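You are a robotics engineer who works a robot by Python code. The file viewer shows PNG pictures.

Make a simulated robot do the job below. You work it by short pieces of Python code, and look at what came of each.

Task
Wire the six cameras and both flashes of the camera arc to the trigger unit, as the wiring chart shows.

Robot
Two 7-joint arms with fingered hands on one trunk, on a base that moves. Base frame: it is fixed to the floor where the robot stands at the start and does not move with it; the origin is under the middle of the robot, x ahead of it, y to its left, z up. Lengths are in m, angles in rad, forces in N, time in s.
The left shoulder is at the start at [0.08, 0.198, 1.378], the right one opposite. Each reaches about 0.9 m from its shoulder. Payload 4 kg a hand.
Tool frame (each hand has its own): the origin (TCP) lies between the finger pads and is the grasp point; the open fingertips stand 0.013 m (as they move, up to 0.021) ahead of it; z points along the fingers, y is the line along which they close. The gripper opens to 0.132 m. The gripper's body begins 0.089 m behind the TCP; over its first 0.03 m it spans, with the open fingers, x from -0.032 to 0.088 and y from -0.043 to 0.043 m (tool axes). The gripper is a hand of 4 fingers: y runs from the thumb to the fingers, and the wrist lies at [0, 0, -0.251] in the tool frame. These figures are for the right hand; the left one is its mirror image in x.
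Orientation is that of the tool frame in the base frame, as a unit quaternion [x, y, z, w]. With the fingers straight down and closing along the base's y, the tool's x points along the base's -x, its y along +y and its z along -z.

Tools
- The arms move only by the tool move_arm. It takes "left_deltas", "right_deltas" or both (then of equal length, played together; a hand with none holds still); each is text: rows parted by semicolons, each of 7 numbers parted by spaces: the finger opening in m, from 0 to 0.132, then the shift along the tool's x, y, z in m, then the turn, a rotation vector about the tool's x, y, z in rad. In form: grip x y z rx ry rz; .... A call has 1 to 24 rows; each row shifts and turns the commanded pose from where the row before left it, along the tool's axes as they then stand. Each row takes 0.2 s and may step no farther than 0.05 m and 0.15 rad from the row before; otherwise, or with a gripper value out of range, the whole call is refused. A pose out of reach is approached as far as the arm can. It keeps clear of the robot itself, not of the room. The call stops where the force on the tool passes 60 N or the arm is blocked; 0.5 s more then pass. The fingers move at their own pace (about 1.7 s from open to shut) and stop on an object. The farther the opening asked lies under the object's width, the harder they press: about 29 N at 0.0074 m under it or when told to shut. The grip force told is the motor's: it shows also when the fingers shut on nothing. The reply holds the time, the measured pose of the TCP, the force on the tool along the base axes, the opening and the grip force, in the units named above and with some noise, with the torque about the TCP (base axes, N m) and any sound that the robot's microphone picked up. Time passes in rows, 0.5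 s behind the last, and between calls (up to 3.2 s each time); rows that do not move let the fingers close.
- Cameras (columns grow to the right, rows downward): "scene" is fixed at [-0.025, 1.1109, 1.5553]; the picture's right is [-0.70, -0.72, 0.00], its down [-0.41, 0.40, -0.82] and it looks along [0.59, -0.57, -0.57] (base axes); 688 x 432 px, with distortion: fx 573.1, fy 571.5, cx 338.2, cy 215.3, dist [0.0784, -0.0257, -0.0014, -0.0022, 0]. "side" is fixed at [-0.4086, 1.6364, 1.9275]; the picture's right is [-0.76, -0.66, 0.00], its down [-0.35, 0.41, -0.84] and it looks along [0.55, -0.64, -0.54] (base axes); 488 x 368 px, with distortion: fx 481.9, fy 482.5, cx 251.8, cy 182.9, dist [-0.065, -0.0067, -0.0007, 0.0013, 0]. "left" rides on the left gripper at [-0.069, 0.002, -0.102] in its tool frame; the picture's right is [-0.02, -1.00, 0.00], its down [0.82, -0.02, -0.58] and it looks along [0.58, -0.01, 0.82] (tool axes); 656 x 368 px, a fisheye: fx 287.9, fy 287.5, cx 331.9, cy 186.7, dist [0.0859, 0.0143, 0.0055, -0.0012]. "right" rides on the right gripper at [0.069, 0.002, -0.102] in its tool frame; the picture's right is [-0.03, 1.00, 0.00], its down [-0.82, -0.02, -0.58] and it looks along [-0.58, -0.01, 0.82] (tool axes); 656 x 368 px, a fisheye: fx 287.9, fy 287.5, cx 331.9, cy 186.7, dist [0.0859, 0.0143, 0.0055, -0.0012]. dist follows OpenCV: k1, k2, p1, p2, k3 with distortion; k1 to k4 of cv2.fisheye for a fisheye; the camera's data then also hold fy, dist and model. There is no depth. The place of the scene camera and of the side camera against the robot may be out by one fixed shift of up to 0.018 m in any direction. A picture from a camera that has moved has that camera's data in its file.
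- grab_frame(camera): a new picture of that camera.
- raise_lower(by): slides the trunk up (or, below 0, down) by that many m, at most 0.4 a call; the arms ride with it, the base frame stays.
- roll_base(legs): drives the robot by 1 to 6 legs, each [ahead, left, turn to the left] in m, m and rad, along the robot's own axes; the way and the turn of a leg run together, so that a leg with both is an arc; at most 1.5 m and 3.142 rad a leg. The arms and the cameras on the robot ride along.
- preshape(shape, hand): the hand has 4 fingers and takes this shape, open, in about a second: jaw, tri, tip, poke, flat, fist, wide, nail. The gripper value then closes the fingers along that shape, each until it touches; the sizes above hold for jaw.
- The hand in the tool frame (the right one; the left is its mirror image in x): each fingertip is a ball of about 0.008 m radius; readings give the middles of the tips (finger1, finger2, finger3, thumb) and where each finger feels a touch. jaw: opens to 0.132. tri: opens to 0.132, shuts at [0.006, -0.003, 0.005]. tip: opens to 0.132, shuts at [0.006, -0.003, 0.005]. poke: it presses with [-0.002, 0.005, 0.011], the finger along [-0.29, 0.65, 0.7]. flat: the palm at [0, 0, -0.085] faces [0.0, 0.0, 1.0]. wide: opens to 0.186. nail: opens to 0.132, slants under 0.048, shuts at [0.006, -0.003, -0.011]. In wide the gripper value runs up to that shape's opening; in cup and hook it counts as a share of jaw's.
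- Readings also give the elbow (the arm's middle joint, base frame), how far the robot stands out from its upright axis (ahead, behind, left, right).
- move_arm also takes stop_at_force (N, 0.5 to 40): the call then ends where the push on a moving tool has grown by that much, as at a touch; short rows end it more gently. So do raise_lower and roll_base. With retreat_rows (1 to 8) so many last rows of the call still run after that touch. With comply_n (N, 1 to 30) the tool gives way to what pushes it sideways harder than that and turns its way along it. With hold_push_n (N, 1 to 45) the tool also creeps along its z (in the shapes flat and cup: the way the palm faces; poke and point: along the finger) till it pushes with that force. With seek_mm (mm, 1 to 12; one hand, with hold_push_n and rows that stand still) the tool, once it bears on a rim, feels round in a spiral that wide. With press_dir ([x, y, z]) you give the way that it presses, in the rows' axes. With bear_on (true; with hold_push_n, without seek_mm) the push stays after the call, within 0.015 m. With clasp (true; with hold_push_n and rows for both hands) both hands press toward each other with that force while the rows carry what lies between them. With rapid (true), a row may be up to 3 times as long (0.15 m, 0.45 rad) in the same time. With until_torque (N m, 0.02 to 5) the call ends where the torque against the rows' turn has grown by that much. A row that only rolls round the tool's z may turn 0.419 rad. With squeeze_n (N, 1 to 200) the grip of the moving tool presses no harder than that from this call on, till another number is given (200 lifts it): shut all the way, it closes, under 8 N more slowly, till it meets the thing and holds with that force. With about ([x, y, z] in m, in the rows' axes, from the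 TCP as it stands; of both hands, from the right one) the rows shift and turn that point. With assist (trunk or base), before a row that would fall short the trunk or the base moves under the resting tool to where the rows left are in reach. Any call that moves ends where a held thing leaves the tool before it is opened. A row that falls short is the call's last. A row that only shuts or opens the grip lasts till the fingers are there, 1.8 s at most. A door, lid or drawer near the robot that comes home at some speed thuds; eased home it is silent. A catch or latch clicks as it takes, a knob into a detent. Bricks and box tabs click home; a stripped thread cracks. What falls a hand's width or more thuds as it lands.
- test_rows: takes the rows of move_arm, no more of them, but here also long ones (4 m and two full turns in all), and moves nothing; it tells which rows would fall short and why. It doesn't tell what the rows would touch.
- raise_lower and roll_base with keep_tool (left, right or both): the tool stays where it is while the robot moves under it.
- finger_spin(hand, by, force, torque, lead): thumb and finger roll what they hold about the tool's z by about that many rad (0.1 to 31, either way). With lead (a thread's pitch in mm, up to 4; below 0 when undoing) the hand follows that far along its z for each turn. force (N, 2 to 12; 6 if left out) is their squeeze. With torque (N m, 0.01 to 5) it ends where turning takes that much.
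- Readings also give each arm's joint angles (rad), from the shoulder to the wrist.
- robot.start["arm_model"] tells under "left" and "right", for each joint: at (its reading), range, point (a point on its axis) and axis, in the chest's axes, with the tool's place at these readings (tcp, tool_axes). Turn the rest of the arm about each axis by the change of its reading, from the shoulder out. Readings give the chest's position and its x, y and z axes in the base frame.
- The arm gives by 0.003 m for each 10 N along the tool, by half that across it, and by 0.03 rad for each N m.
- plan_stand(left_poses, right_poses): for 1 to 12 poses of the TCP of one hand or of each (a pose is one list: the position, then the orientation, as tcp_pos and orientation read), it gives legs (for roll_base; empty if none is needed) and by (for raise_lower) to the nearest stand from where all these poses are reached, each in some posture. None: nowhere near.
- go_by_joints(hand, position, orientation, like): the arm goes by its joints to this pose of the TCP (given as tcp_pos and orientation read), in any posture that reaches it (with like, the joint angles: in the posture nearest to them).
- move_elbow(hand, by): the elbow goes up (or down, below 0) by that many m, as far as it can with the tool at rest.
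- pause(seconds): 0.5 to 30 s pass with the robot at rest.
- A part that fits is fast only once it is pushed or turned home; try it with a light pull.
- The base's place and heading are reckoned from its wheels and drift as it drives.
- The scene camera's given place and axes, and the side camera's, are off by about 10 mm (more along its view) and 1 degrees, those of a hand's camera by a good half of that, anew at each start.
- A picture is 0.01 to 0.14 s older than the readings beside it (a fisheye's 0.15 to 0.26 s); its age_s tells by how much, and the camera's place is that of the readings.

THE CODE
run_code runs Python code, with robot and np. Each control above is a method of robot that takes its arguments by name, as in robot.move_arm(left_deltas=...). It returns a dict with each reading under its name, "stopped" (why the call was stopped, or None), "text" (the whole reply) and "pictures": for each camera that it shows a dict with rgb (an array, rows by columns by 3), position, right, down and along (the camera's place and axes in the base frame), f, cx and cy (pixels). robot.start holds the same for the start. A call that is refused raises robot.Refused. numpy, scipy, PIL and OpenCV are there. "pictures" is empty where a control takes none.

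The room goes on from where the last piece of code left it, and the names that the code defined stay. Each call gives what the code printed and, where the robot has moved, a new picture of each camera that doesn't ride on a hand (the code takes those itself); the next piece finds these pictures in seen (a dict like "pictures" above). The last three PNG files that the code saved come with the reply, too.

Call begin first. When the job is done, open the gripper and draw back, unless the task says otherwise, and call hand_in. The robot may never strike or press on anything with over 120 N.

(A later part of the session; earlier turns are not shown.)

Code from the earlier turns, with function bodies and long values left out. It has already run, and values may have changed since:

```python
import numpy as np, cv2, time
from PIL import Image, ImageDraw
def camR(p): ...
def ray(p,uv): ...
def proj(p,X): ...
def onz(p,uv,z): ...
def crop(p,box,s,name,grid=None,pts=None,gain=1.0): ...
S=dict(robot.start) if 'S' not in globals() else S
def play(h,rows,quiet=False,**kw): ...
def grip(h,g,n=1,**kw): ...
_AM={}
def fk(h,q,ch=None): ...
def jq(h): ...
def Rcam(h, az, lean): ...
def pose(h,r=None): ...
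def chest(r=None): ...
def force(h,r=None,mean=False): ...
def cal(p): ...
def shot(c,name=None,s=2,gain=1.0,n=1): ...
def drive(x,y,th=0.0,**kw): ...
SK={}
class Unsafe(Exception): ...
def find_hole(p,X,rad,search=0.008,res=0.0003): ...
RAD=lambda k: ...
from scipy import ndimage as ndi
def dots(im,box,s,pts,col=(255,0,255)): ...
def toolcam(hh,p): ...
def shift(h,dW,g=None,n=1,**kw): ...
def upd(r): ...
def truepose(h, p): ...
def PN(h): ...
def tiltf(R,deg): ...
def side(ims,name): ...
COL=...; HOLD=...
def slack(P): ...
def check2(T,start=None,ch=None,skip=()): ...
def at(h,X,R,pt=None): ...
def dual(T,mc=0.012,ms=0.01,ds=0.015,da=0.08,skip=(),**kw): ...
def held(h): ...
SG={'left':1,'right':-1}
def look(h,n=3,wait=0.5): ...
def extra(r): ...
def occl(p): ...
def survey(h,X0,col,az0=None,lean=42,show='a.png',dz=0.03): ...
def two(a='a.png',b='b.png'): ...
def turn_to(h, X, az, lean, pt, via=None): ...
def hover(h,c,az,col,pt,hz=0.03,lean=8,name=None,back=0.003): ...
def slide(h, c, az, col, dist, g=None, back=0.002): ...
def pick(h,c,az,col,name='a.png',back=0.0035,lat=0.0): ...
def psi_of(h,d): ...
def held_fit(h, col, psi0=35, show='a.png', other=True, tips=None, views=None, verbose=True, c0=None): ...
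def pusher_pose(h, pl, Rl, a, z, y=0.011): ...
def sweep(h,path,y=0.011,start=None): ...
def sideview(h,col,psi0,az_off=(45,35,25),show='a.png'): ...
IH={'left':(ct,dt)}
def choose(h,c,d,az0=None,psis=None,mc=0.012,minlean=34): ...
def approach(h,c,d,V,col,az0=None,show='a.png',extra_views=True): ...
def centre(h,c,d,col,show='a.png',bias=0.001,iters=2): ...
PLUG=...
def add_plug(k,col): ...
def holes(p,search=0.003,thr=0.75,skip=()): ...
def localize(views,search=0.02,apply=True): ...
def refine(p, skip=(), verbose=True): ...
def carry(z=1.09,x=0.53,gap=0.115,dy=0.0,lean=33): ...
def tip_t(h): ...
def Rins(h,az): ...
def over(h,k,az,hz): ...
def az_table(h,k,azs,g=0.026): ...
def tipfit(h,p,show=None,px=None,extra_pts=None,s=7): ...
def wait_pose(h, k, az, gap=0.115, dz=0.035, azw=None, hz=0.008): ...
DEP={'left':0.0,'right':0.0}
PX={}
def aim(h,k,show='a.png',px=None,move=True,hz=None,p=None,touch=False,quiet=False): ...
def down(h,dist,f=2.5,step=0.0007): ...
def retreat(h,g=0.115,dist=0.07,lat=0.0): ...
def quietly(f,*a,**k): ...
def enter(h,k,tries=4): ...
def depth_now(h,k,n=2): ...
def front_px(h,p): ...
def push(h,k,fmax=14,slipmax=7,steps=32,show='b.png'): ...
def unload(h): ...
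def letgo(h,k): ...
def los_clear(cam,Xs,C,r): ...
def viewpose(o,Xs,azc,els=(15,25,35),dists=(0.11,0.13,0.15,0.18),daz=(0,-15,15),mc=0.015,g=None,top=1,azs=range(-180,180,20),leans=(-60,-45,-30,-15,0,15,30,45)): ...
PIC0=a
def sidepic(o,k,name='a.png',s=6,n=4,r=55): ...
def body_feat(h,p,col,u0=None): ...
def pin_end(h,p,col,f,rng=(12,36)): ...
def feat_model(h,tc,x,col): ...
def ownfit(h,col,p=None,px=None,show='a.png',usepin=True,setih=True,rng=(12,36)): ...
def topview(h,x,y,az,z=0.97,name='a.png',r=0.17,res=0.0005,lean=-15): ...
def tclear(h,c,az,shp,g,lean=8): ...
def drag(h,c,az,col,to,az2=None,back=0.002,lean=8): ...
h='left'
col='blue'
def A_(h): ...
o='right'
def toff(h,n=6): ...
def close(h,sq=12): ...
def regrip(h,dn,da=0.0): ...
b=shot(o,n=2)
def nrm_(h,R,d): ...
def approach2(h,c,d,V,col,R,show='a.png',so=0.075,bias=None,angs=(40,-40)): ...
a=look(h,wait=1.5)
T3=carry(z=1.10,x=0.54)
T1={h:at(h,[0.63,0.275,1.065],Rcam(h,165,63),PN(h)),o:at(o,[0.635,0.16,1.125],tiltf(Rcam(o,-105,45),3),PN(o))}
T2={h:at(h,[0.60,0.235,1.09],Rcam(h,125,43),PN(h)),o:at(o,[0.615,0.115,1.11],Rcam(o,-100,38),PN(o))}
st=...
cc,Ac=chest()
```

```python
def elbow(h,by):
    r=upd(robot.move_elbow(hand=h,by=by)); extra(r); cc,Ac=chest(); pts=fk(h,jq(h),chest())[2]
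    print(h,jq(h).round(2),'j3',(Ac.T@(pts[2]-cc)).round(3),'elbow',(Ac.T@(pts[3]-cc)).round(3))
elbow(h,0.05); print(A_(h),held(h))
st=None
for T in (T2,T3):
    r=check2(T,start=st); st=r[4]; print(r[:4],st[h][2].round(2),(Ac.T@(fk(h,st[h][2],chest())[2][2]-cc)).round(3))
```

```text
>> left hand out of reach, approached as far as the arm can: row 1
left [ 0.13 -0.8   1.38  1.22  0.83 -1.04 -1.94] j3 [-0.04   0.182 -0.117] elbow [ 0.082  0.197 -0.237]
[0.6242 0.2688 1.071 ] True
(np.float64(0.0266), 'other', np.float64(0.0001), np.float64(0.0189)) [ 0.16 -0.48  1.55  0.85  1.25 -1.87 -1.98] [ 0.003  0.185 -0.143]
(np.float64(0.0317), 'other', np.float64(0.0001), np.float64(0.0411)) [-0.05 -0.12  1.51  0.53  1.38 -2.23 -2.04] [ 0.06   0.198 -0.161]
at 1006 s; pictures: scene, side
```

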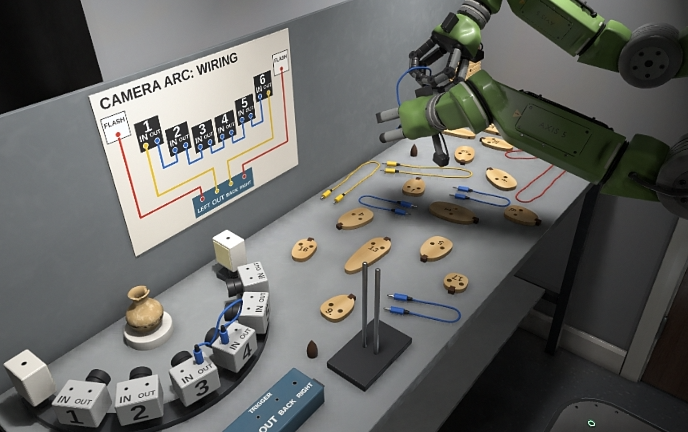

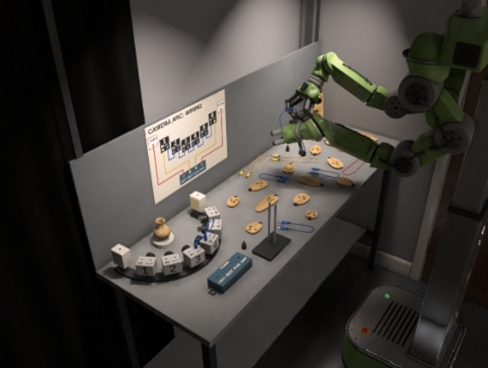

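```python
def j3(h,q): cc,Ac=chest(); return (Ac.T@(fk(h,q,chest())[2][2]-cc)).round(3)
Ta={h:at(h,[0.68,0.25,1.075],Rcam(h,162,55),PN(h)),o:at(o,[0.685,0.135,1.125],tiltf(Rcam(o,-105,45),3),PN(o))}
Tb={h:at(h,[0.65,0.20,1.09],Rcam(h,125,43),PN(h)),o:at(o,[0.665,0.08,1.11],Rcam(o,-100,38),PN(o))}
st=None
for T in (Ta,Tb,T3):
    r=check2(T,start=st); st=r[4]; print(r[:4],st[h][2].round(2),j3(h,st[h][2]))
for T in (Ta,Tb,T3): dual(T,ms=0.0); print(j3(h,jq(h)))
a=shot(h,n=2); b=shot(o,n=2); side([crop(a,(150,0,500,368),1.5,None,gain=1.4),crop(b,(150,0,500,368),1.5,None,gain=1.4)],'a.png')
```

```text
(np.float64(0.0222), 'other', np.float64(0.0), np.float64(0.0142)) [ 0.02 -0.53  1.41  0.96  0.64 -1.1  -1.68] [-0.006  0.195 -0.144]
(np.float64(0.0219), 'other', np.float64(0.0001), np.float64(0.0175)) [ 0.06 -0.24  1.45  0.67  1.17 -1.75 -1.98] [ 0.04   0.195 -0.163]
(np.float64(0.0317), 'other', np.float64(0.0), np.float64(0.0411)) [-0.05 -0.13  1.53  0.5   1.37 -2.21 -2.06] [ 0.058  0.198 -0.166]
dual ok clear 0.022 other slack 0.014 {'left': 0.0026, 'right': 0.0008} ff 11.7 12.2
[-0.007  0.195 -0.144]
dual ok clear 0.022 other slack 0.017 {'left': 0.002, 'right': 0.0017} ff 12.1 12.3
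[ 0.038  0.195 -0.163]
dual ok clear 0.032 other slack 0.041 {'left': 0.0008, 'right': 0.0023} ff 12.3 11.7
[ 0.057  0.198 -0.166]
at 1013 s; pictures: scene, side, a.png
```

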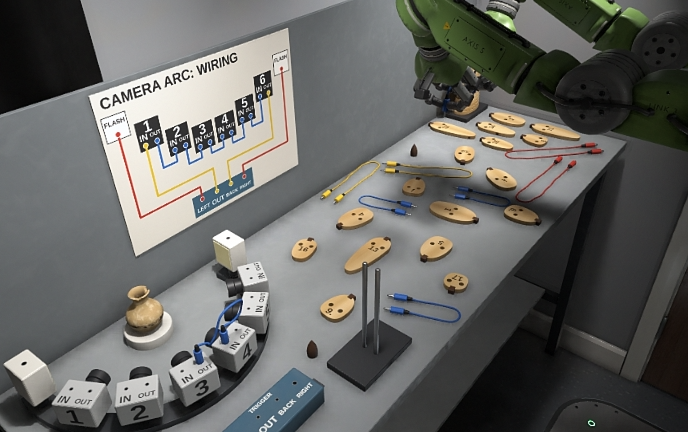

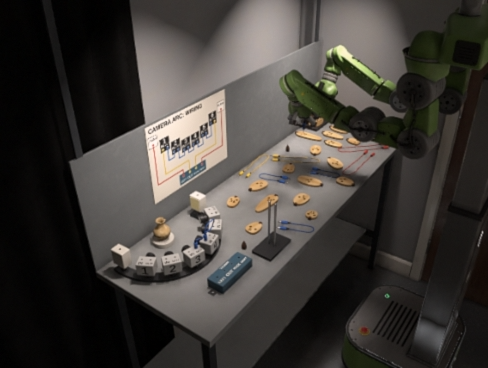

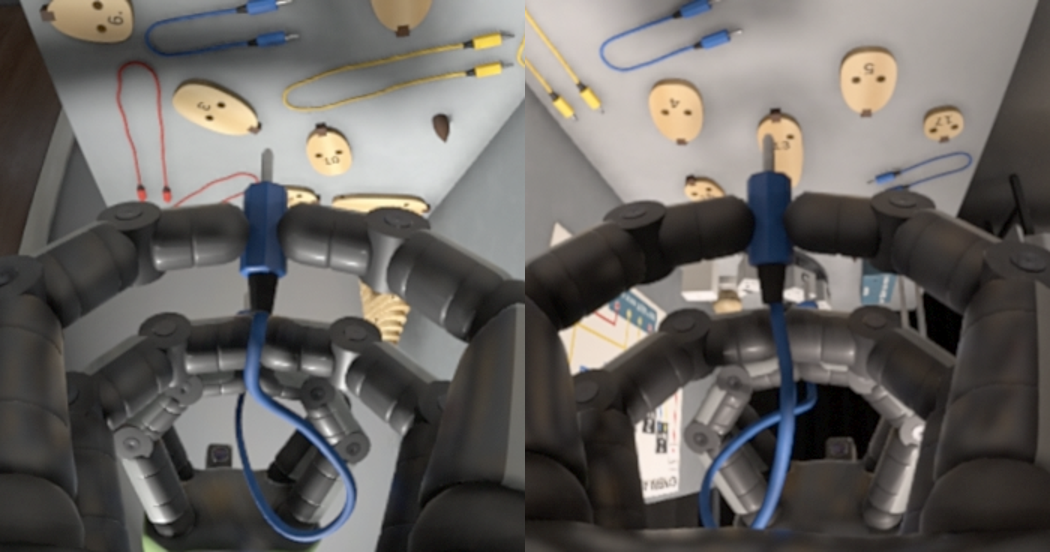

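```python
src=open('lib14.py').read().split('def go')[0].replace("m=abs(e[1])-0.170+0.012","m=abs(e[1])-(0.170 if e[0]>0 else 0.170+min(-e[0],0.04)*0.35)+0.012")
exec(src); open('lib29.py','w').write(src)
for hh in (h,o): ownfit(hh,col,show=None)
drive(0.06,0.80)
dual({hh:at(hh,[0.60,0.82+SG[hh]*0.058,1.05],Rcam(hh,SG[hh]*95,28),PN(hh)) for hh in (h,o)})
a=look('left'); b=shot('right',n=3); localize([a,b])
side([crop(a,(60,0,600,368),1.2,None,gain=1.4),crop(b,(60,0,600,368),1.2,None,gain=1.4)],'a.png')
print({k:SK[k].round(4) for k in ('1I','1O','2I','2O','3I','3O')})
az_table('right','3I',range(-140,-50,10)); az_table('left','2O',range(50,140,15))
```

```text
left own: psi 35.6 side -1.2 s 1.7 n -1.9 y -0.8 | vf 121.7 vb 181.1 w 26.9 29.2 end [328.   98.9] sc 0.53 res [-2.7  0.6  0.6  0.1 -0.2  0.1]
right own: psi 41.1 side -0.7 s 2.5 n -1.7 y -1.0 | vf 114.3 vb 174.4 w 26.9 26.6 end [312.  89.] sc 0.45 res [-4.   0.7  0.5 -0.1  0.1  0.1]
base [ 0.0635  0.7999 -0.0053] None
dual ok clear 0.030 other slack 0.057 {'left': 0.0019, 'right': 0.0036} ff 12.1 12.0
coarse shift [-0.     -0.0005 -0.    ] score 4.45
holes 12 rms mm 0.27 base [ 0.0638  0.7988 -0.0054]
{'1I': array([0.7248, 0.9245, 0.8965]), '1O': array([0.7005, 0.9105, 0.8966]), '2I': array([0.6636, 0.8772, 0.8966]), '2O': array([0.6471, 0.8546, 0.8967]), '3I': array([0.6268, 0.8092, 0.8967]), '3O': array([0.621 , 0.7818, 0.8967])}
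az -140 clear 0.0054 p3O | top 0.0054 cam3 | sight 0.013 | ik 0.0001 q5-7 [ 0.65 -1.19 -1.73]
az -130 clear 0.0090 p3O | top 0.0056 cam3 | sight 0.009 | ik 0.0000 q5-7 [ 0.82 -1.29 -1.94]
az -120 clear 0.0125 p3O | top 0.0059 cam3 | sight 0.004 | ik 0.0000 q5-7 [ 0.97 -1.41 -2.11]
az -110 clear 0.0158 p3O | top 0.0059 cam3 | sight -0.000 | ik 0.0000 q5-7 [ 1.1  -1.54 -2.26]
az -100 clear 0.0173 r4I | top 0.0059 cam3 | sight -0.005 | ik 0.0000 q5-7 [ 1.19 -1.66 -2.39]
az -90 clear 0.0146 p3O | top 0.0059 cam3 | sight -0.002 | ik 0.0000 q5-7 [ 1.27 -1.77 -2.51]
az -80 clear 0.0112 p3O | top 0.0059 cam3 | sight 0.002 | ik 0.0000 q5-7 [ 1.31 -1.87 -2.64]
az -70 clear 0.0076 p3O | top 0.0058 cam3 | sight 0.007 | ik 0.0002 q5-7 [ 1.32 -1.93 -2.78]
az -60 clear 0.0040 p3O | top 0.0054 cam3 | sight 0.011 | ik 0.0002 q5-7 [ 1.29 -1.96 -2.96]
az 50 clear 0.0315 p3O | top 0.0055 cam2 | sight 0.071 | ik 0.0193 q5-7 [ 1.27 -2.2  -2.96]
az 65 clear 0.0370 p3O | top 0.0053 cam2 | sight 0.071 | ik 0.0001 q5-7 [ 1.19 -1.94 -2.96]
az 80 clear 0.0356 p3O | top 0.0049 cam2 | sight 0.071 | ik 0.0000 q5-7 [ 1.19 -1.84 -2.77]
az 95 clear 0.0303 p3O | top 0.0049 cam2 | sight 0.071 | ik 0.0002 q5-7 [ 1.15 -1.71 -2.58]
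az 110 clear 0.0210 r3O | top 0.0049 cam2 | sight 0.071 | ik 0.0001 q5-7 [ 1.06 -1.55 -2.38]
az 125 clear 0.0141 r3O | top 0.0049 cam2 | sight 0.071 | ik 0.0002 q5-7 [ 0.91 -1.39 -2.16]
at 1018 s; pictures: scene, side, a.png
```

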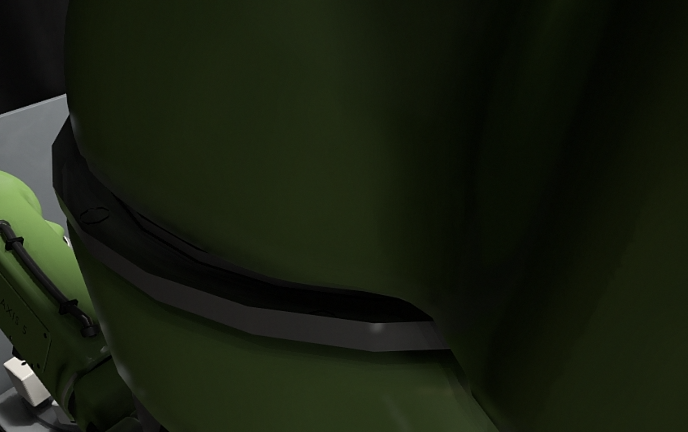

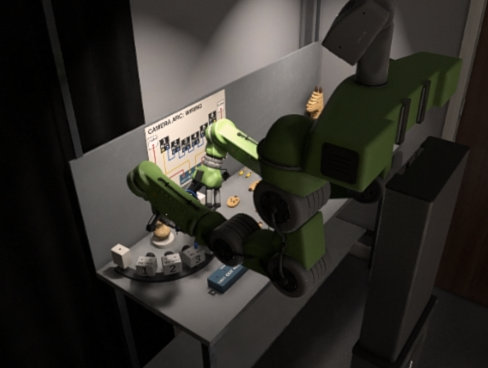

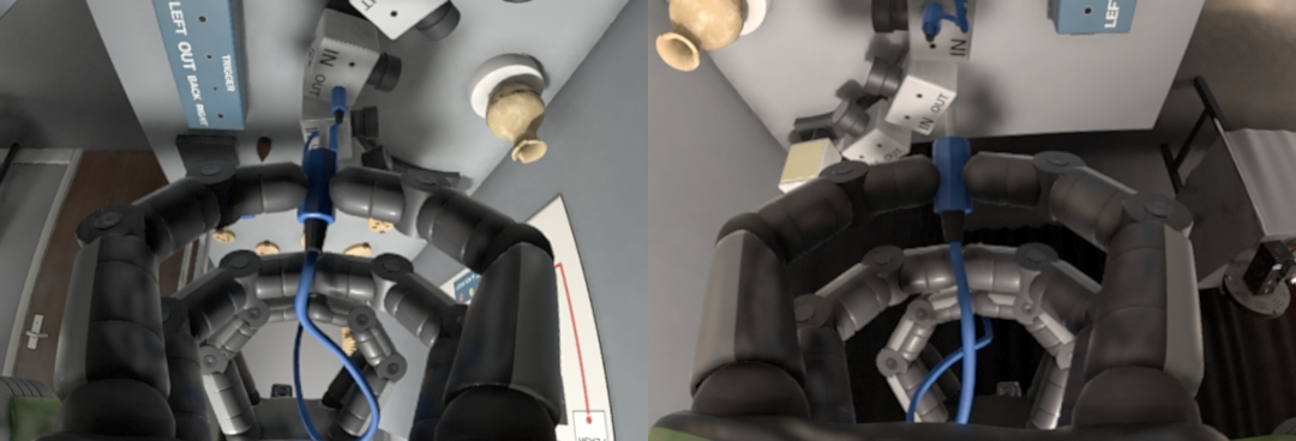

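```python
src=open('lib25.py').read().replace("(U[0,1]-f[0])/0.4,(U[1,1]-f[1])/0.4","(U[0,1]-f[0]+0.9)/0.6,(U[1,1]-f[1]-0.4)/0.4").replace("abs(f[3]-29*wn)<2.5","abs(f[3]-26.5*wn)<2.5").replace("abs(f[6]-30.5*wn)<2.5","abs(f[6]-29*wn)<2.5")
open('lib25.py','w').write(src); exec(src)
h,o='right','left'; k='3I'; az=-76
dual({h:over(h,k,az,0.085),o:wait_pose(h,k,az,azw=92,hz=0.085,dz=0.02)})
upd(robot.pause(seconds=0.6)); ims=[ownfit(hh,col,show=None)[1] for hh in (h,o)]; side(ims,'a.png')
```

```text
dual ok clear 0.035 other slack 0.050 {'right': 0.0016, 'left': 0.0008} ff 11.3 12.4
right own: psi 45.1 side -3.0 s 2.2 n -1.5 y -0.3 | vf 114.2 vb 175.6 w 24.9 28.8 end [310.8  87. ] sc 0.71 res [-1.1  0.3  0.2 -0.4  0.8 -0.4]
left own: psi 54.7 side 3.8 s 2.5 n -1.0 y 1.4 | vf 103.5 vb 182.1 w 9.3 23.2 end [316.3  84.8] sc 0.20 res [23.1 -0.7 -0.1  0.1 -0.2 -0.1]
at 1021 s; pictures: scene, side, a.png
```

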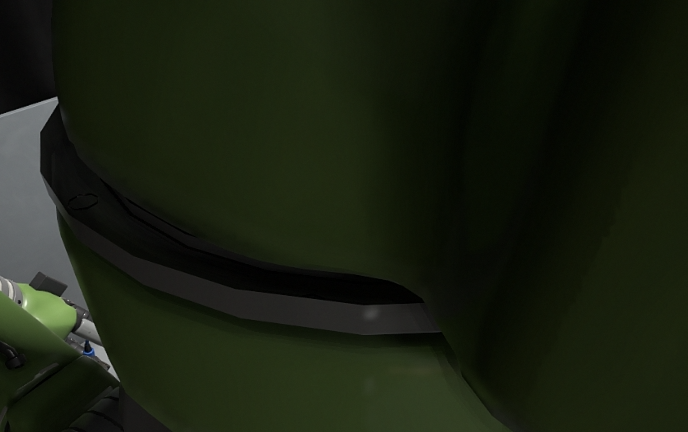

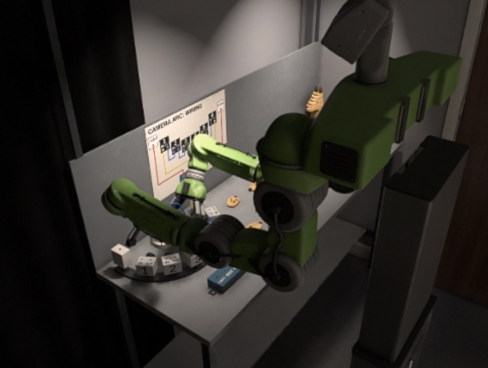

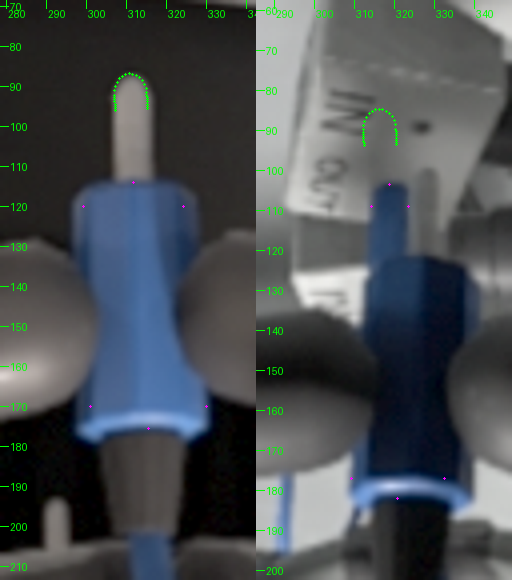

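```python
def setih(h,x): IH[h]=feat_model(h,toolcam(h,PIC0),x,COL[0])[:2]
setih('left',[36.5,-1,1.8,-1.8,-0.8])
upd(robot.pause(seconds=3)); x,im=ownfit(h,col,show=None)
dual({h:over(h,k,az,0.04),o:wait_pose(h,k,az,azw=95,hz=0.04,dz=0.03)},mc=0.008)
dual({h:over(h,k,az,0.012),o:wait_pose(h,k,az,azw=95,hz=0.012,dz=0.04)},mc=0.008,ds=0.006)
p=look(h,n=4); IHs=(IH[h],PX[h]); x,im=ownfit(h,col,p=p,show=None,setih=False)
hz=aim(h,k,p=p,move=False,show='b.png'); side([im,Image.open('b.png')],'b.png'); crop(p,(0,0,656,368),1.8,'a.png',gain=1.4); print(force(h,mean=True))
```

```text
right own: psi 45.2 side -3.0 s 2.2 n -1.5 y -0.3 | vf 114.2 vb 175.5 w 24.5 28.8 end [310.8  86.9] sc 0.71 res [-1.   0.3  0.2 -0.5  1.3 -0.5]
dual ok clear 0.029 r3O slack 0.046 {'right': 0.0016, 'left': 0.0003} ff 12.5 11.9
dual ok clear 0.011 r3O slack 0.042 {'right': 0.0007, 'left': 0.0018} ff 12.1 11.5
right own: psi 28.4 side -3.2 s 0.3 n -1.1 y -0.1 | vf 114.1 vb 175.6 w 27.5 28.8 end [312.2 102.1] sc 0.46 res [ 9.2 -0.3 -0.5  0.1 -0.1 -0. ]
right sees ['1O', '2I', '1I', 'FL', 'TL'] err [0.01 0.05 0.07 0.06 0.02] nudge [ 0.1 -0.1  0.1  0.2 -0.5 -1.8]
pin end px [310.8  86.9] model [310.5  87.6] score 0.25
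tip - socket mm [ 1.92 -0.82 11.17] target not seen 5
[ 0.0112 -0.3024 -0.38  ]
at 1027 s; pictures: scene, side, b.png, a.png
```

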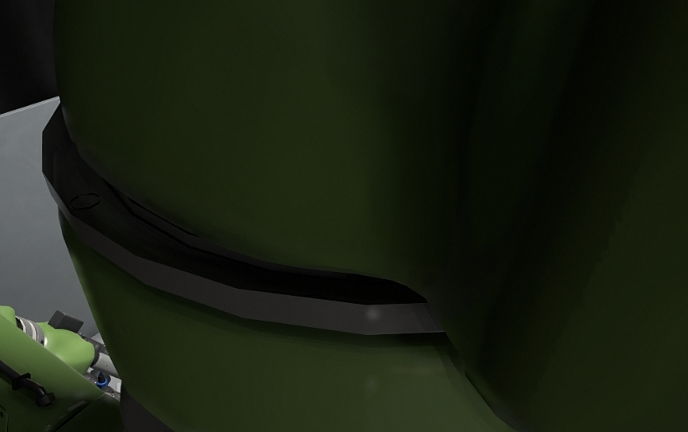

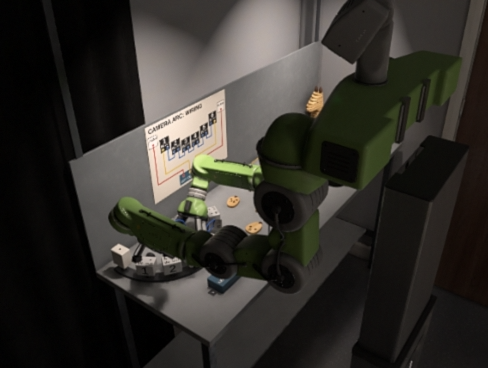

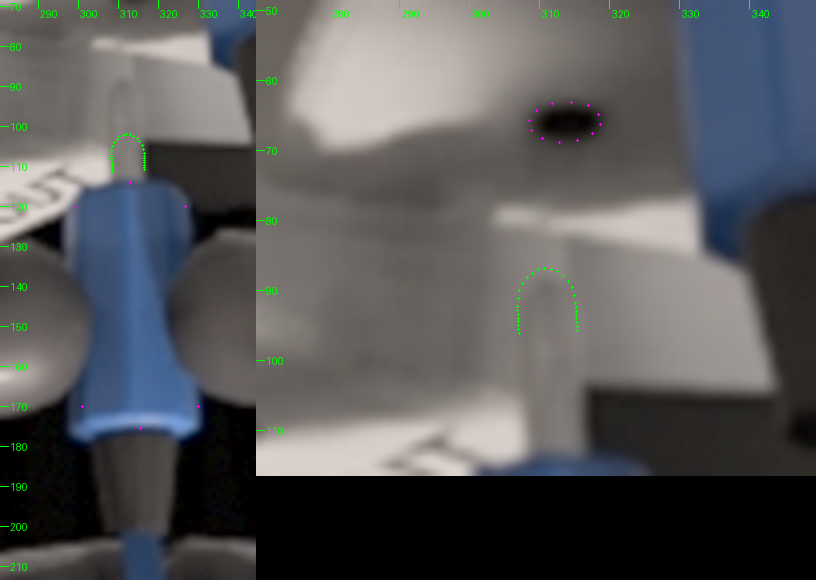

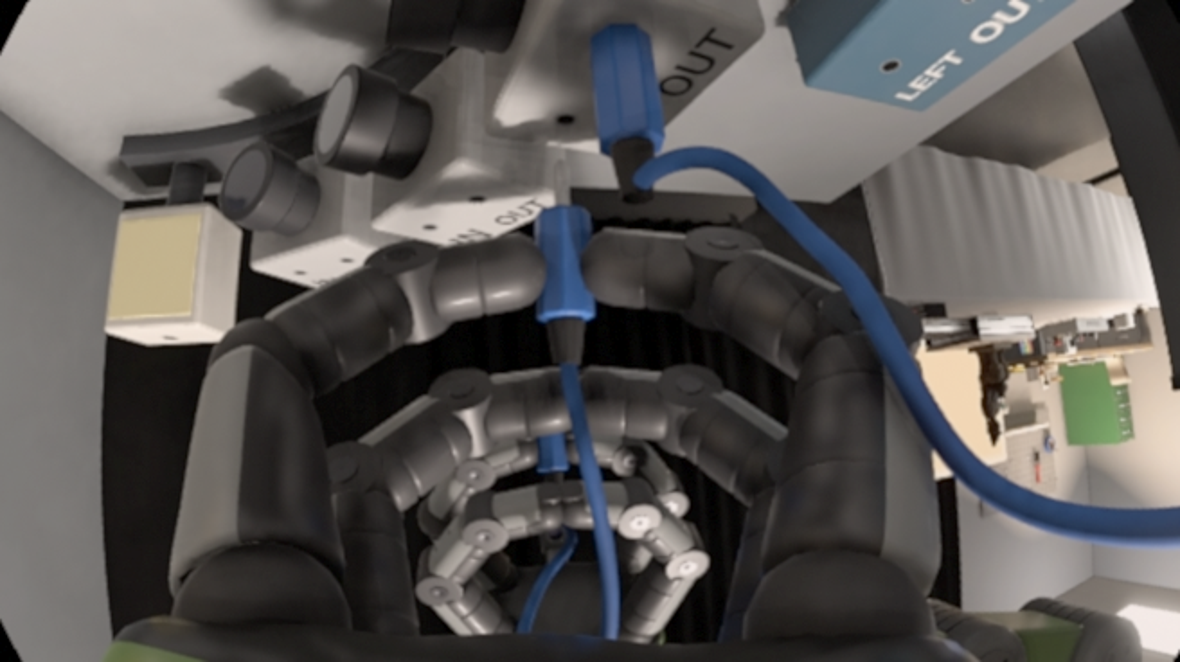

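```python
src='''
def holes(p,search=0.003,thr=0.75,skip=()):
    out={}
    for k in SK:
        if k in PLUG or k in skip: continue
        f=find_hole(p,SK[k],RAD(k),search)
        if f and f[1]>(0.62 if k==TG[0] else thr) and f[2]>8: out[k]=f
    return out
TG=[None]
def tipW(h,k,p,skip=()):
    q,H=refine(p,verbose=False,skip=skip); p0,R0=truepose(h,q); tc=toolcam(h,p); Tt=tip_t(h)
    T2=tc['position']+ray(tc,PX[h]+np.array([0,0.6]))*(np.linalg.norm(Tt-tc['position'])+DEP[h])
    return p0+R0@T2-SK[k],q,H,p0+R0@PN(h)-SK[k]
def pinpic(h,k,q,s=5):
    u=PX[h]; bx=(int(u[0])-40,int(u[1])-35,int(u[0])+40,int(u[1])+45); t=np.linspace(0,2*np.pi,12,endpoint=False)
    im=crop(q,bx,s,None,grid=10,gain=1.5); dots(im,bx,s,proj(q,SK[k]+RAD(k)*np.c_[np.cos(t),np.sin(t),0*t])); dots(im,bx,s,[u],(0,255,0)); return im
def enter(h,k,f=3.0,show='a.png'):
    TG[0]=k; ims=[]
    for i in range(6):
        e,q,H,pn=tipW(h,k,look(h,n=4)); hz=e[2]; print('tip',(e*1000).round(2),k in H,len(H))
        if np.linalg.norm(e[:2])>0.008: raise Unsafe('too far off')
        if np.linalg.norm(e[:2])<0.00045 and 0.002<hz<0.006: break
        dz=0.0042-hz if not 0.003<hz<0.005 else 0
        if dz>0.0005: shift(h,[0,0,dz]); dz=0
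        shift(h,[-e[0]*0.85,-e[1]*0.85,dz],n=3,stop_at_force=2.5,quiet=True)
    ims.append(pinpic(h,k,q)); down(h,hz+0.006,f=f)
    e,q,H,pn=tipW(h,k,shot(h,n=4),skip=(k,)); ims.append(pinpic(h,k,q)); side(ims,show)
    print('now tip',(e*1000).round(2),'pinch',(pn*1000).round(1)); return e
def push(h,k,fmax=14,slipmax=7,steps=32,show='b.png',early=True):
    f0=front_px(h,shot(h,n=2)); snap=False; log=[]; why='steps'; side_=np.zeros(2); z0=tipW(h,k,shot(h,n=2),skip=(k,))[0][2]; zs=A_(h)[2]
    for i in range(steps):
        r=play(h,[[0,*(pose(h)[1].T@[side_[0],side_[1],-0.001]),0,0,0]]+[[0,0,0,0,0,0,0]]*3,quiet=True)
        F=force(h,mean=True); p=shot(h,n=2); sl=front_px(h,p)-f0; s_='heard' in r['text']; z=z0+A_(h)[2]-zs+sl*0.0004
        side_=np.clip(F[:2]*0.00012,-0.0003,0.0003)*(np.abs(F[:2])>1.2)
        if s_: print([l for l in r['text'].split('\\n') if 'heard' in l]); snap=True
        log.append('%.1f/%.1f/%.1f%s'%(F[2],sl,z*1000,'*' if s_ else ''))
        if r['stopped']: why=r['stopped']; break
        if F[2]>(fmax if not snap else min(fmax,12)): why='force'; break
        if early and not snap and F[2]>8 and z>-0.0055: why='early'; break
        if sl>slipmax: why='slip'; break
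        if not held(h): why='lost'; break
    print('push',' '.join(log),'|',why,'snap',snap,'F',F.round(1),'ff',S[h+'_finger_force'],S.get(h+'_touch'))
    crop(p,(250,60,390,210),3.2,show,grid=20,gain=1.8)
    return snap,why,F
'''
open('lib30.py','w').write(src); exec(src)
x,im=ownfit(h,col,p=p,px=(310.8,88.0),show=None)
e=enter(h,k)
```

```text
right own: psi 43.8 side -3.1 s 2.1 n -1.4 y -0.1 | vf 114.1 vb 175.6 w 27.5 28.8 end [310.8  88. ] sc 0.46 res [-0.4  0.1  0.1  0.4 -0.7  0.3]
tip [ 2.33 -0.28 11.32] True 6
tip [-0.73  0.05  3.92] False 3
tip [-0.67  0.08  3.95] False 3
tip [0.47 0.42 4.13] False 2
tip [ 0.9  -0.75  4.78] False 1
tip [-0.18 -0.24  5.13] False 2
down: stopped in row 9 (ri F [ 0.2 -0.1  0.2] ff 12.1 True
now tip [-0.92  1.16  1.1 ] pinch [-0.6 -1.  29.1]
at 1038 s; pictures: scene, side, a.png
```

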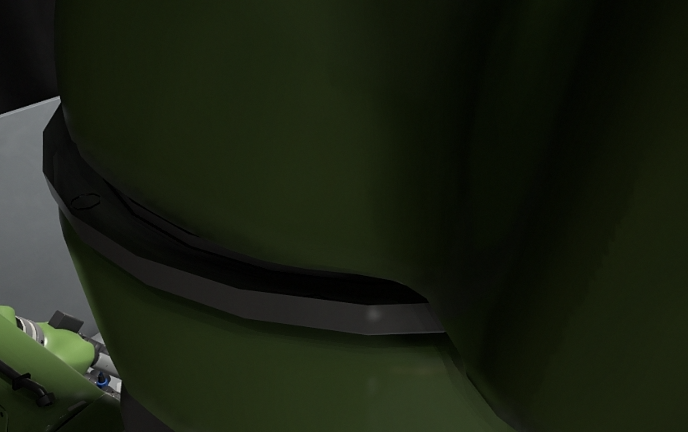

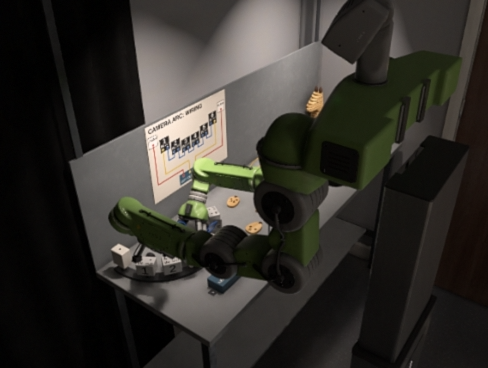

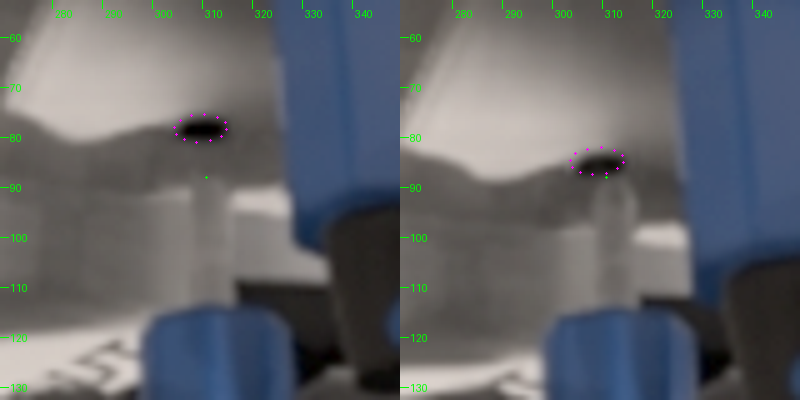

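```python
src='''
def find_hole(p,X,rad,search=0.008,res=None):
    X=np.array(X,float); c=(X-p['position'])@camR(p); D=np.linalg.norm(c)
    if c[2]<0.3*D or p['position'][2]-X[2]<0.1*D: return None
    uv=proj(p,X); J=np.array([proj(p,X+[0.001,0,0])-uv,proj(p,X+[0,0.001,0])-uv]).T*1000
    sp=int(np.ceil(search*290/D*0.8))+1; ax=np.linalg.norm(J,axis=1)*rad; kx,ky=int(np.ceil(ax[0]+2.6)),int(np.ceil(ax[1]+2.6)); u,v=int(round(uv[0])),int(round(uv[1]))
    if not(kx+sp<u<655-kx-sp and ky+sp<v<367-ky-sp): return None
    U=4; gx=(np.arange((2*kx+1)*U)+0.5)/U-0.5-kx; gy=(np.arange((2*ky+1)*U)+0.5)/U-0.5-ky; G=np.stack(np.meshgrid(gx,gy),-1)@np.linalg.inv(J).T
    T=ndi.gaussian_filter((np.linalg.norm(G,axis=-1)>rad*0.97).astype(np.float32),0.85*U,mode='nearest')
    im=p['rgb'][v-ky-sp:v+ky+sp+1,u-kx-sp:u+kx+sp+1].astype(np.float32).mean(2); im=cv2.resize(im,None,fx=U,fy=U,interpolation=cv2.INTER_CUBIC); iml=np.log(np.maximum(im,0)+25)
    M=cv2.matchTemplate(iml,T,cv2.TM_CCOEFF_NORMED); i,j=np.unravel_index(np.argmax(M),M.shape)
    if i in(0,M.shape[0]-1) or j in(0,M.shape[1]-1): return None
    di=0.5*(M[i-1,j]-M[i+1,j])/(M[i-1,j]-2*M[i,j]+M[i+1,j]); dj=0.5*(M[i,j-1]-M[i,j+1])/(M[i,j-1]-2*M[i,j]+M[i,j+1])
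    w=im[i:i+T.shape[0],j:j+T.shape[1]]; con=np.median(w[T>0.9])-w[T<T.min()+0.15].mean(); q=np.array([u-sp+(j+dj)/U,v-sp+(i+di)/U])
    return q,float(M[i,j]),float(con),onz(p,q,X[2])
'''
open('lib31.py','w').write(src); fh_old=find_hole; exec(src)
p=look(h,n=4); q=cal(p)
for kk in SK:
    if kk in PLUG: continue
    f=find_hole(q,SK[kk],RAD(kk),0.004); g=fh_old(q,SK[kk],RAD(kk),0.004)
    if f or g: print(kk,proj(q,SK[kk]).round(1),f and (f[0].round(2),round(f[1],2),round(f[2])),g and (g[0].round(2),round(g[1],2)))
e,q,H,pn=tipW(h,k,p); print(e*1000,list(H))
```

```text
1O [186.3 155. ] None (array([191.29, 155.85]), 0.21)
2I [232.2 137.9] (array([225.81, 140.33]), 0.45, 4) None
2O [258.5 123.4] (array([260.2 , 125.77]), 0.59, 49) (array([260.22, 125.95]), 0.51)
3I [307.5  81.2] (array([310.16,  85.82]), 0.71, 45) (array([310.18,  85.67]), 0.47)
1I [160.4 161.2] (array([160.88, 163.04]), 0.15, 58) None
TL [495.9  45.2] (array([497.35,  47.7 ]), 0.92, 70) (array([497.39,  47.7 ]), 0.93)
TO [542.3   6.2] None (array([543.91,   9.22]), 0.72)
[-0.3878  0.9517  0.8159] ['3I', 'TL']
at 1039 s; pictures: scene, side
```

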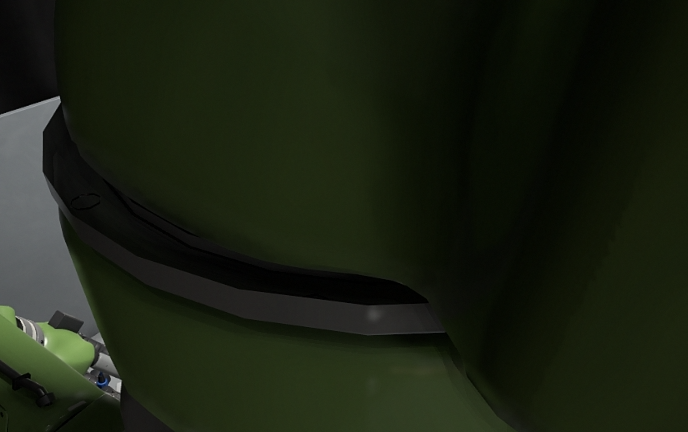

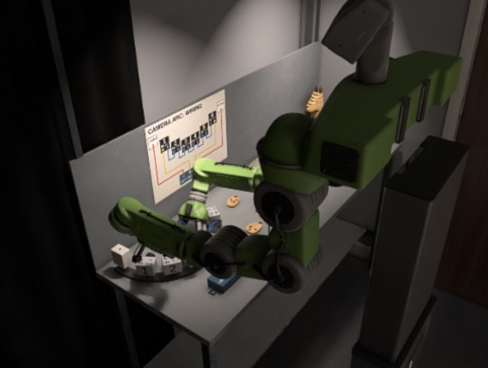

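```python
src='''
def zmean(h,n=4):
    z=[]
    for i in range(n): upd(robot.pause(seconds=0.5)); z.append(A_(h))
    return np.mean(z,0)
def retry(h,k,hole=None,f=3.0,show='a.png',gain=1.0):
    p=look(h,n=5); e,q,H,pn=tipW(h,k,p)
    if hole is None:
        ff=find_hole(q,SK[k],RAD(k),0.003); hole=ff[0]
    dv=(onz(q,np.array(hole,float),SK[k][2])-onz(q,PX[h]+np.array([0,0.2]),SK[k][2]))*gain; print('hole px',np.round(hole,1),'move',(dv*1000).round(2))
    if np.linalg.norm(dv)>0.006: raise Unsafe('too far')
    A0=zmean(h,3); shift(h,[0,0,0.002]); shift(h,dv,n=2); im=pinpic(h,k,tipW(h,k,look(h,n=4))[1]); down(h,0.008,f=f); A1=zmean(h,3)
    e,q,H,pn=tipW(h,k,shot(h,n=4),skip=(k,)); side([im,pinpic(h,k,q)],show)
    print('moved',((A1-A0)*1000).round(2),'now tip',(e*1000).round(2),'pinch',(pn*1000).round(1)); return (A1-A0)[2]
'''
open('lib32.py','w').write(src); exec(src)
PX[h]=np.array([311.3,88.2]); dz=retry(h,k)
```

```text
hole px [310.2  85.8] move [ 0.8  -2.16  0.  ]
down: stopped in row 11 (r F [ 0.7 -0.4 -0.2] ff 11.8 True
moved [ 1.15 -3.63 -4.71] now tip [ 0.06 -1.79 -2.41] pinch [ 0.5 -3.9 25.5]
at 1048 s; pictures: scene, side, a.png
```

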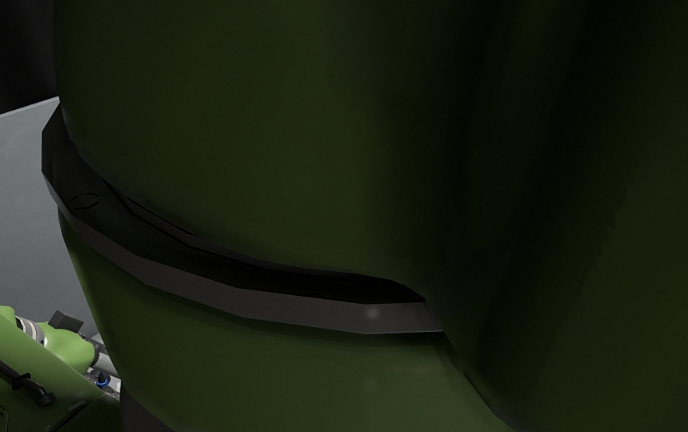

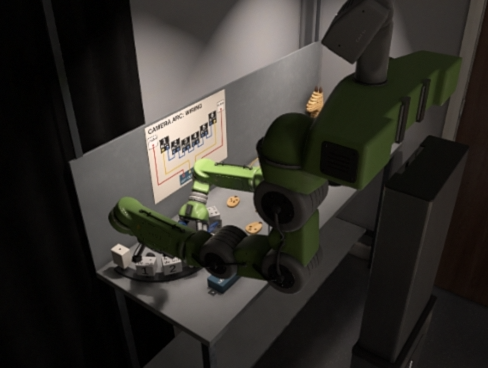

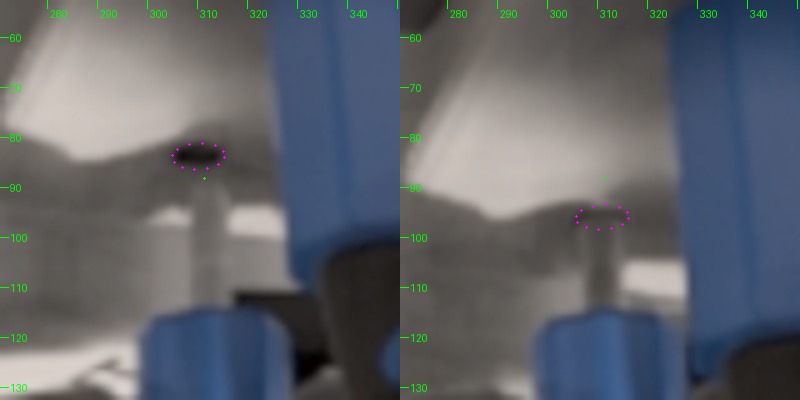

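```python
print(body_feat(h,shot(h,n=3),col).round(1)); res=push(h,k)
```

```text
[114.8 176.9 318.8  41.4 120.  316.4  28.3 171. ]
push 0.4/-0.0/-2.4 3.0/0.3/-2.5 4.5/0.9/-3.9 3.3/0.9/-3.3 3.6/1.3/-4.2 5.0/1.4/-4.3 6.8/2.3/-5.7 6.8/2.7/-6.9 7.4/3.8/-6.1 6.4/7.0/-6.5 8.2/7.1/-6.6 | slip snap False F [-1.2 -2.1  8.2] ff 12.2 [[0.0185, 0.0046, -0.0061], None, None, [0.0181, -0.0071, -0.0061]]
at 1062 s; pictures: scene, side, b.png
```

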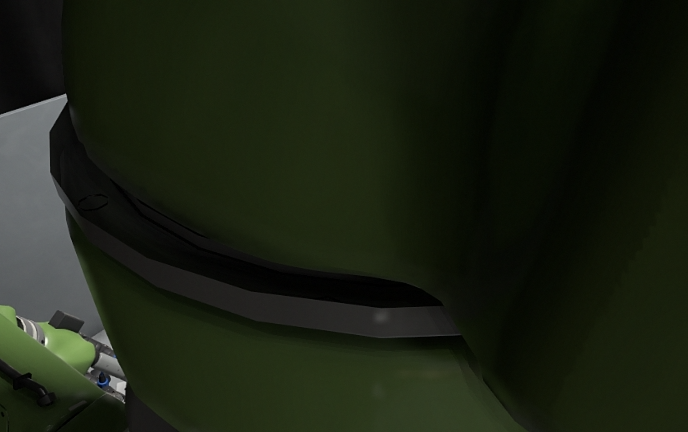

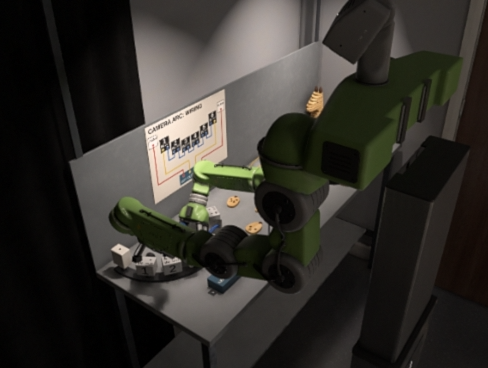

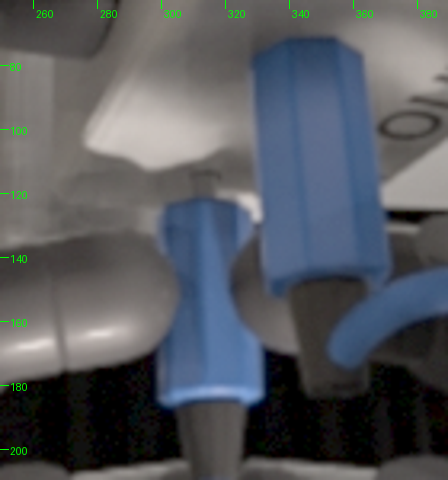

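```python
unload(h); grip(h,0.016); grip(h,0.022)
p=look(h,n=4); q,H=refine(p); p0,R0=truepose(h,q); print('pinch',((p0+R0@PN(h)-SK[k])*1000).round(1), A_(h)-SK[k]); im=crop(p,(250,60,390,220),3.2,None,grid=20,gain=1.8)
n_=nrm_(h,R0,np.array([0,0,-1.])); shift(h,-n_*0.003+[0,0,0.006],n=3)
p=look(h,n=4); q,H=refine(p); p0,R0=truepose(h,q); print('pinch',((p0+R0@PN(h)-SK[k])*1000).round(1), A_(h)-SK[k]); im2=crop(p,(250,60,390,220),3.2,None,grid=20,gain=1.8)
side([im,im2],'a.png'); print(n_)
```

```text
right sees ['TL'] err [0.05] nudge [ 0.  -0.9 -2.2 -2.  -1.5  0.9]
pinch [-0.1 -3.7 17.6] [-0.0025 -0.0052  0.0187]
right sees ['TL'] err [0.02] nudge [ 0.  -0.3 -0.4 -0.8 -0.7  0.4]
pinch [-0.6 -0.8 23.9] [-0.0029  0.0002  0.0248]
[ 0.2357 -0.9718  0.    ]
at 1069 s; pictures: scene, side, a.png
```

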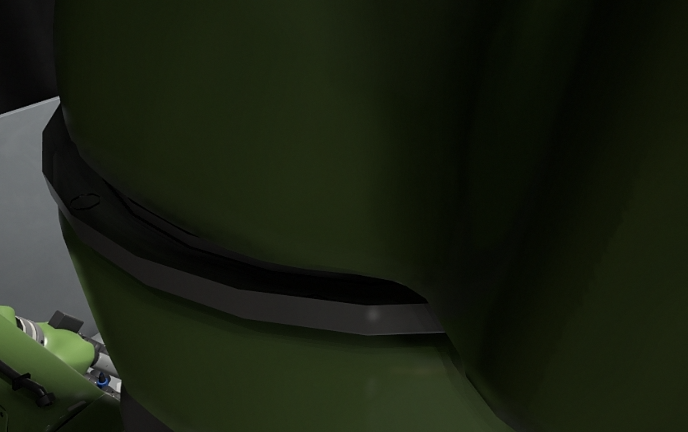

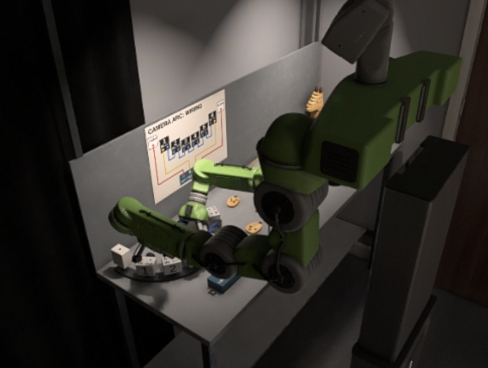

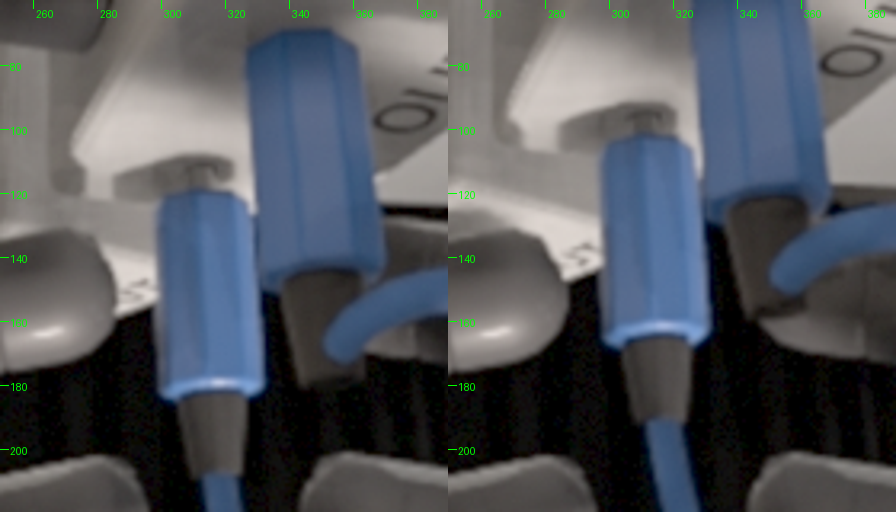

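```python
t=close(h); print(force(h,mean=True)); x,im=ownfit(h,col,show=None,usepin=False); res=push(h,k,early=False)
```

```text
held True ff 11.9 touch n,x,z mm [ 0.5  0.5 -0.2]
[0.9606 0.3802 0.13  ]
right own: psi 47.6 side 1.1 s 6.6 n -1.3 y 0.7 | vf 102.1 vb 164.1 w 69.2 28.2 end [341.1  82.2] sc 0.14 res [ 0.  -0.  -0.  -0.  -1.6 -0. ]
['heard: snap']
push 0.0/0.1/-8.8 2.1/1.1/-8.7 4.6/1.8/-8.8 5.5/2.1/-8.8 6.8/2.9/-8.0 8.4/3.5/-8.3 8.7/3.6/-8.3 10.0/4.0/-10.6 11.2/4.1/-10.8 7.6/4.3/-13.2* 9.1/4.6/-14.8 9.1/4.7/-14.9 11.4/5.4/-15.0 13.2/6.7/-14.5 | force snap True F [-1.6  2.5 13.2] ff 12.5 [[0.02, 0.0056, -0.011], None, None, [0.0187, -0.0059, -0.0089]]
at 1094 s; pictures: scene, side, b.png
```

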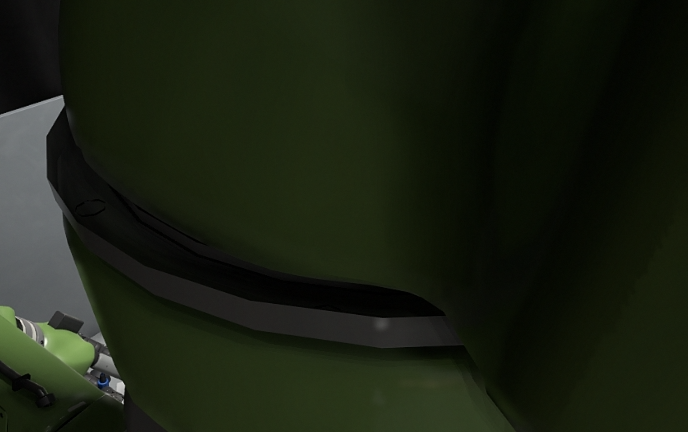

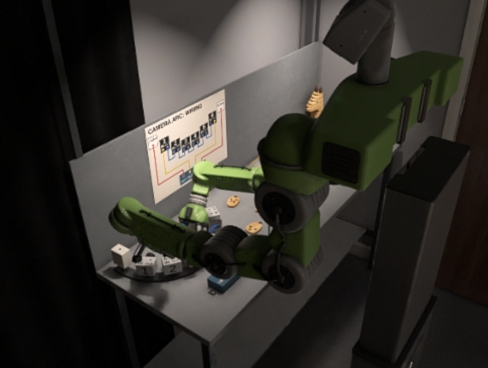

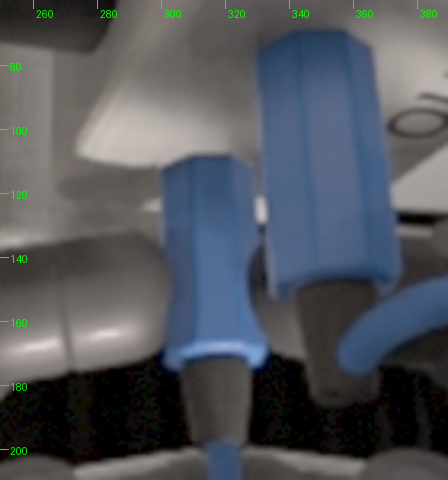

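```python
print(letgo(h,k)); grip(h,0.045); a1=look(h,n=2); b=shot(o,n=2)
crop(a1,(0,0,656,368),1.6,'a.png',gain=1.5); crop(b,(0,0,656,368),1.6,'b.png',gain=1.5); print(slack({k_:pose(k_) for k_ in HOLD}))
```

```text
None
0.03956567670322987
at 1104 s; pictures: scene, side, a.png, b.png
```

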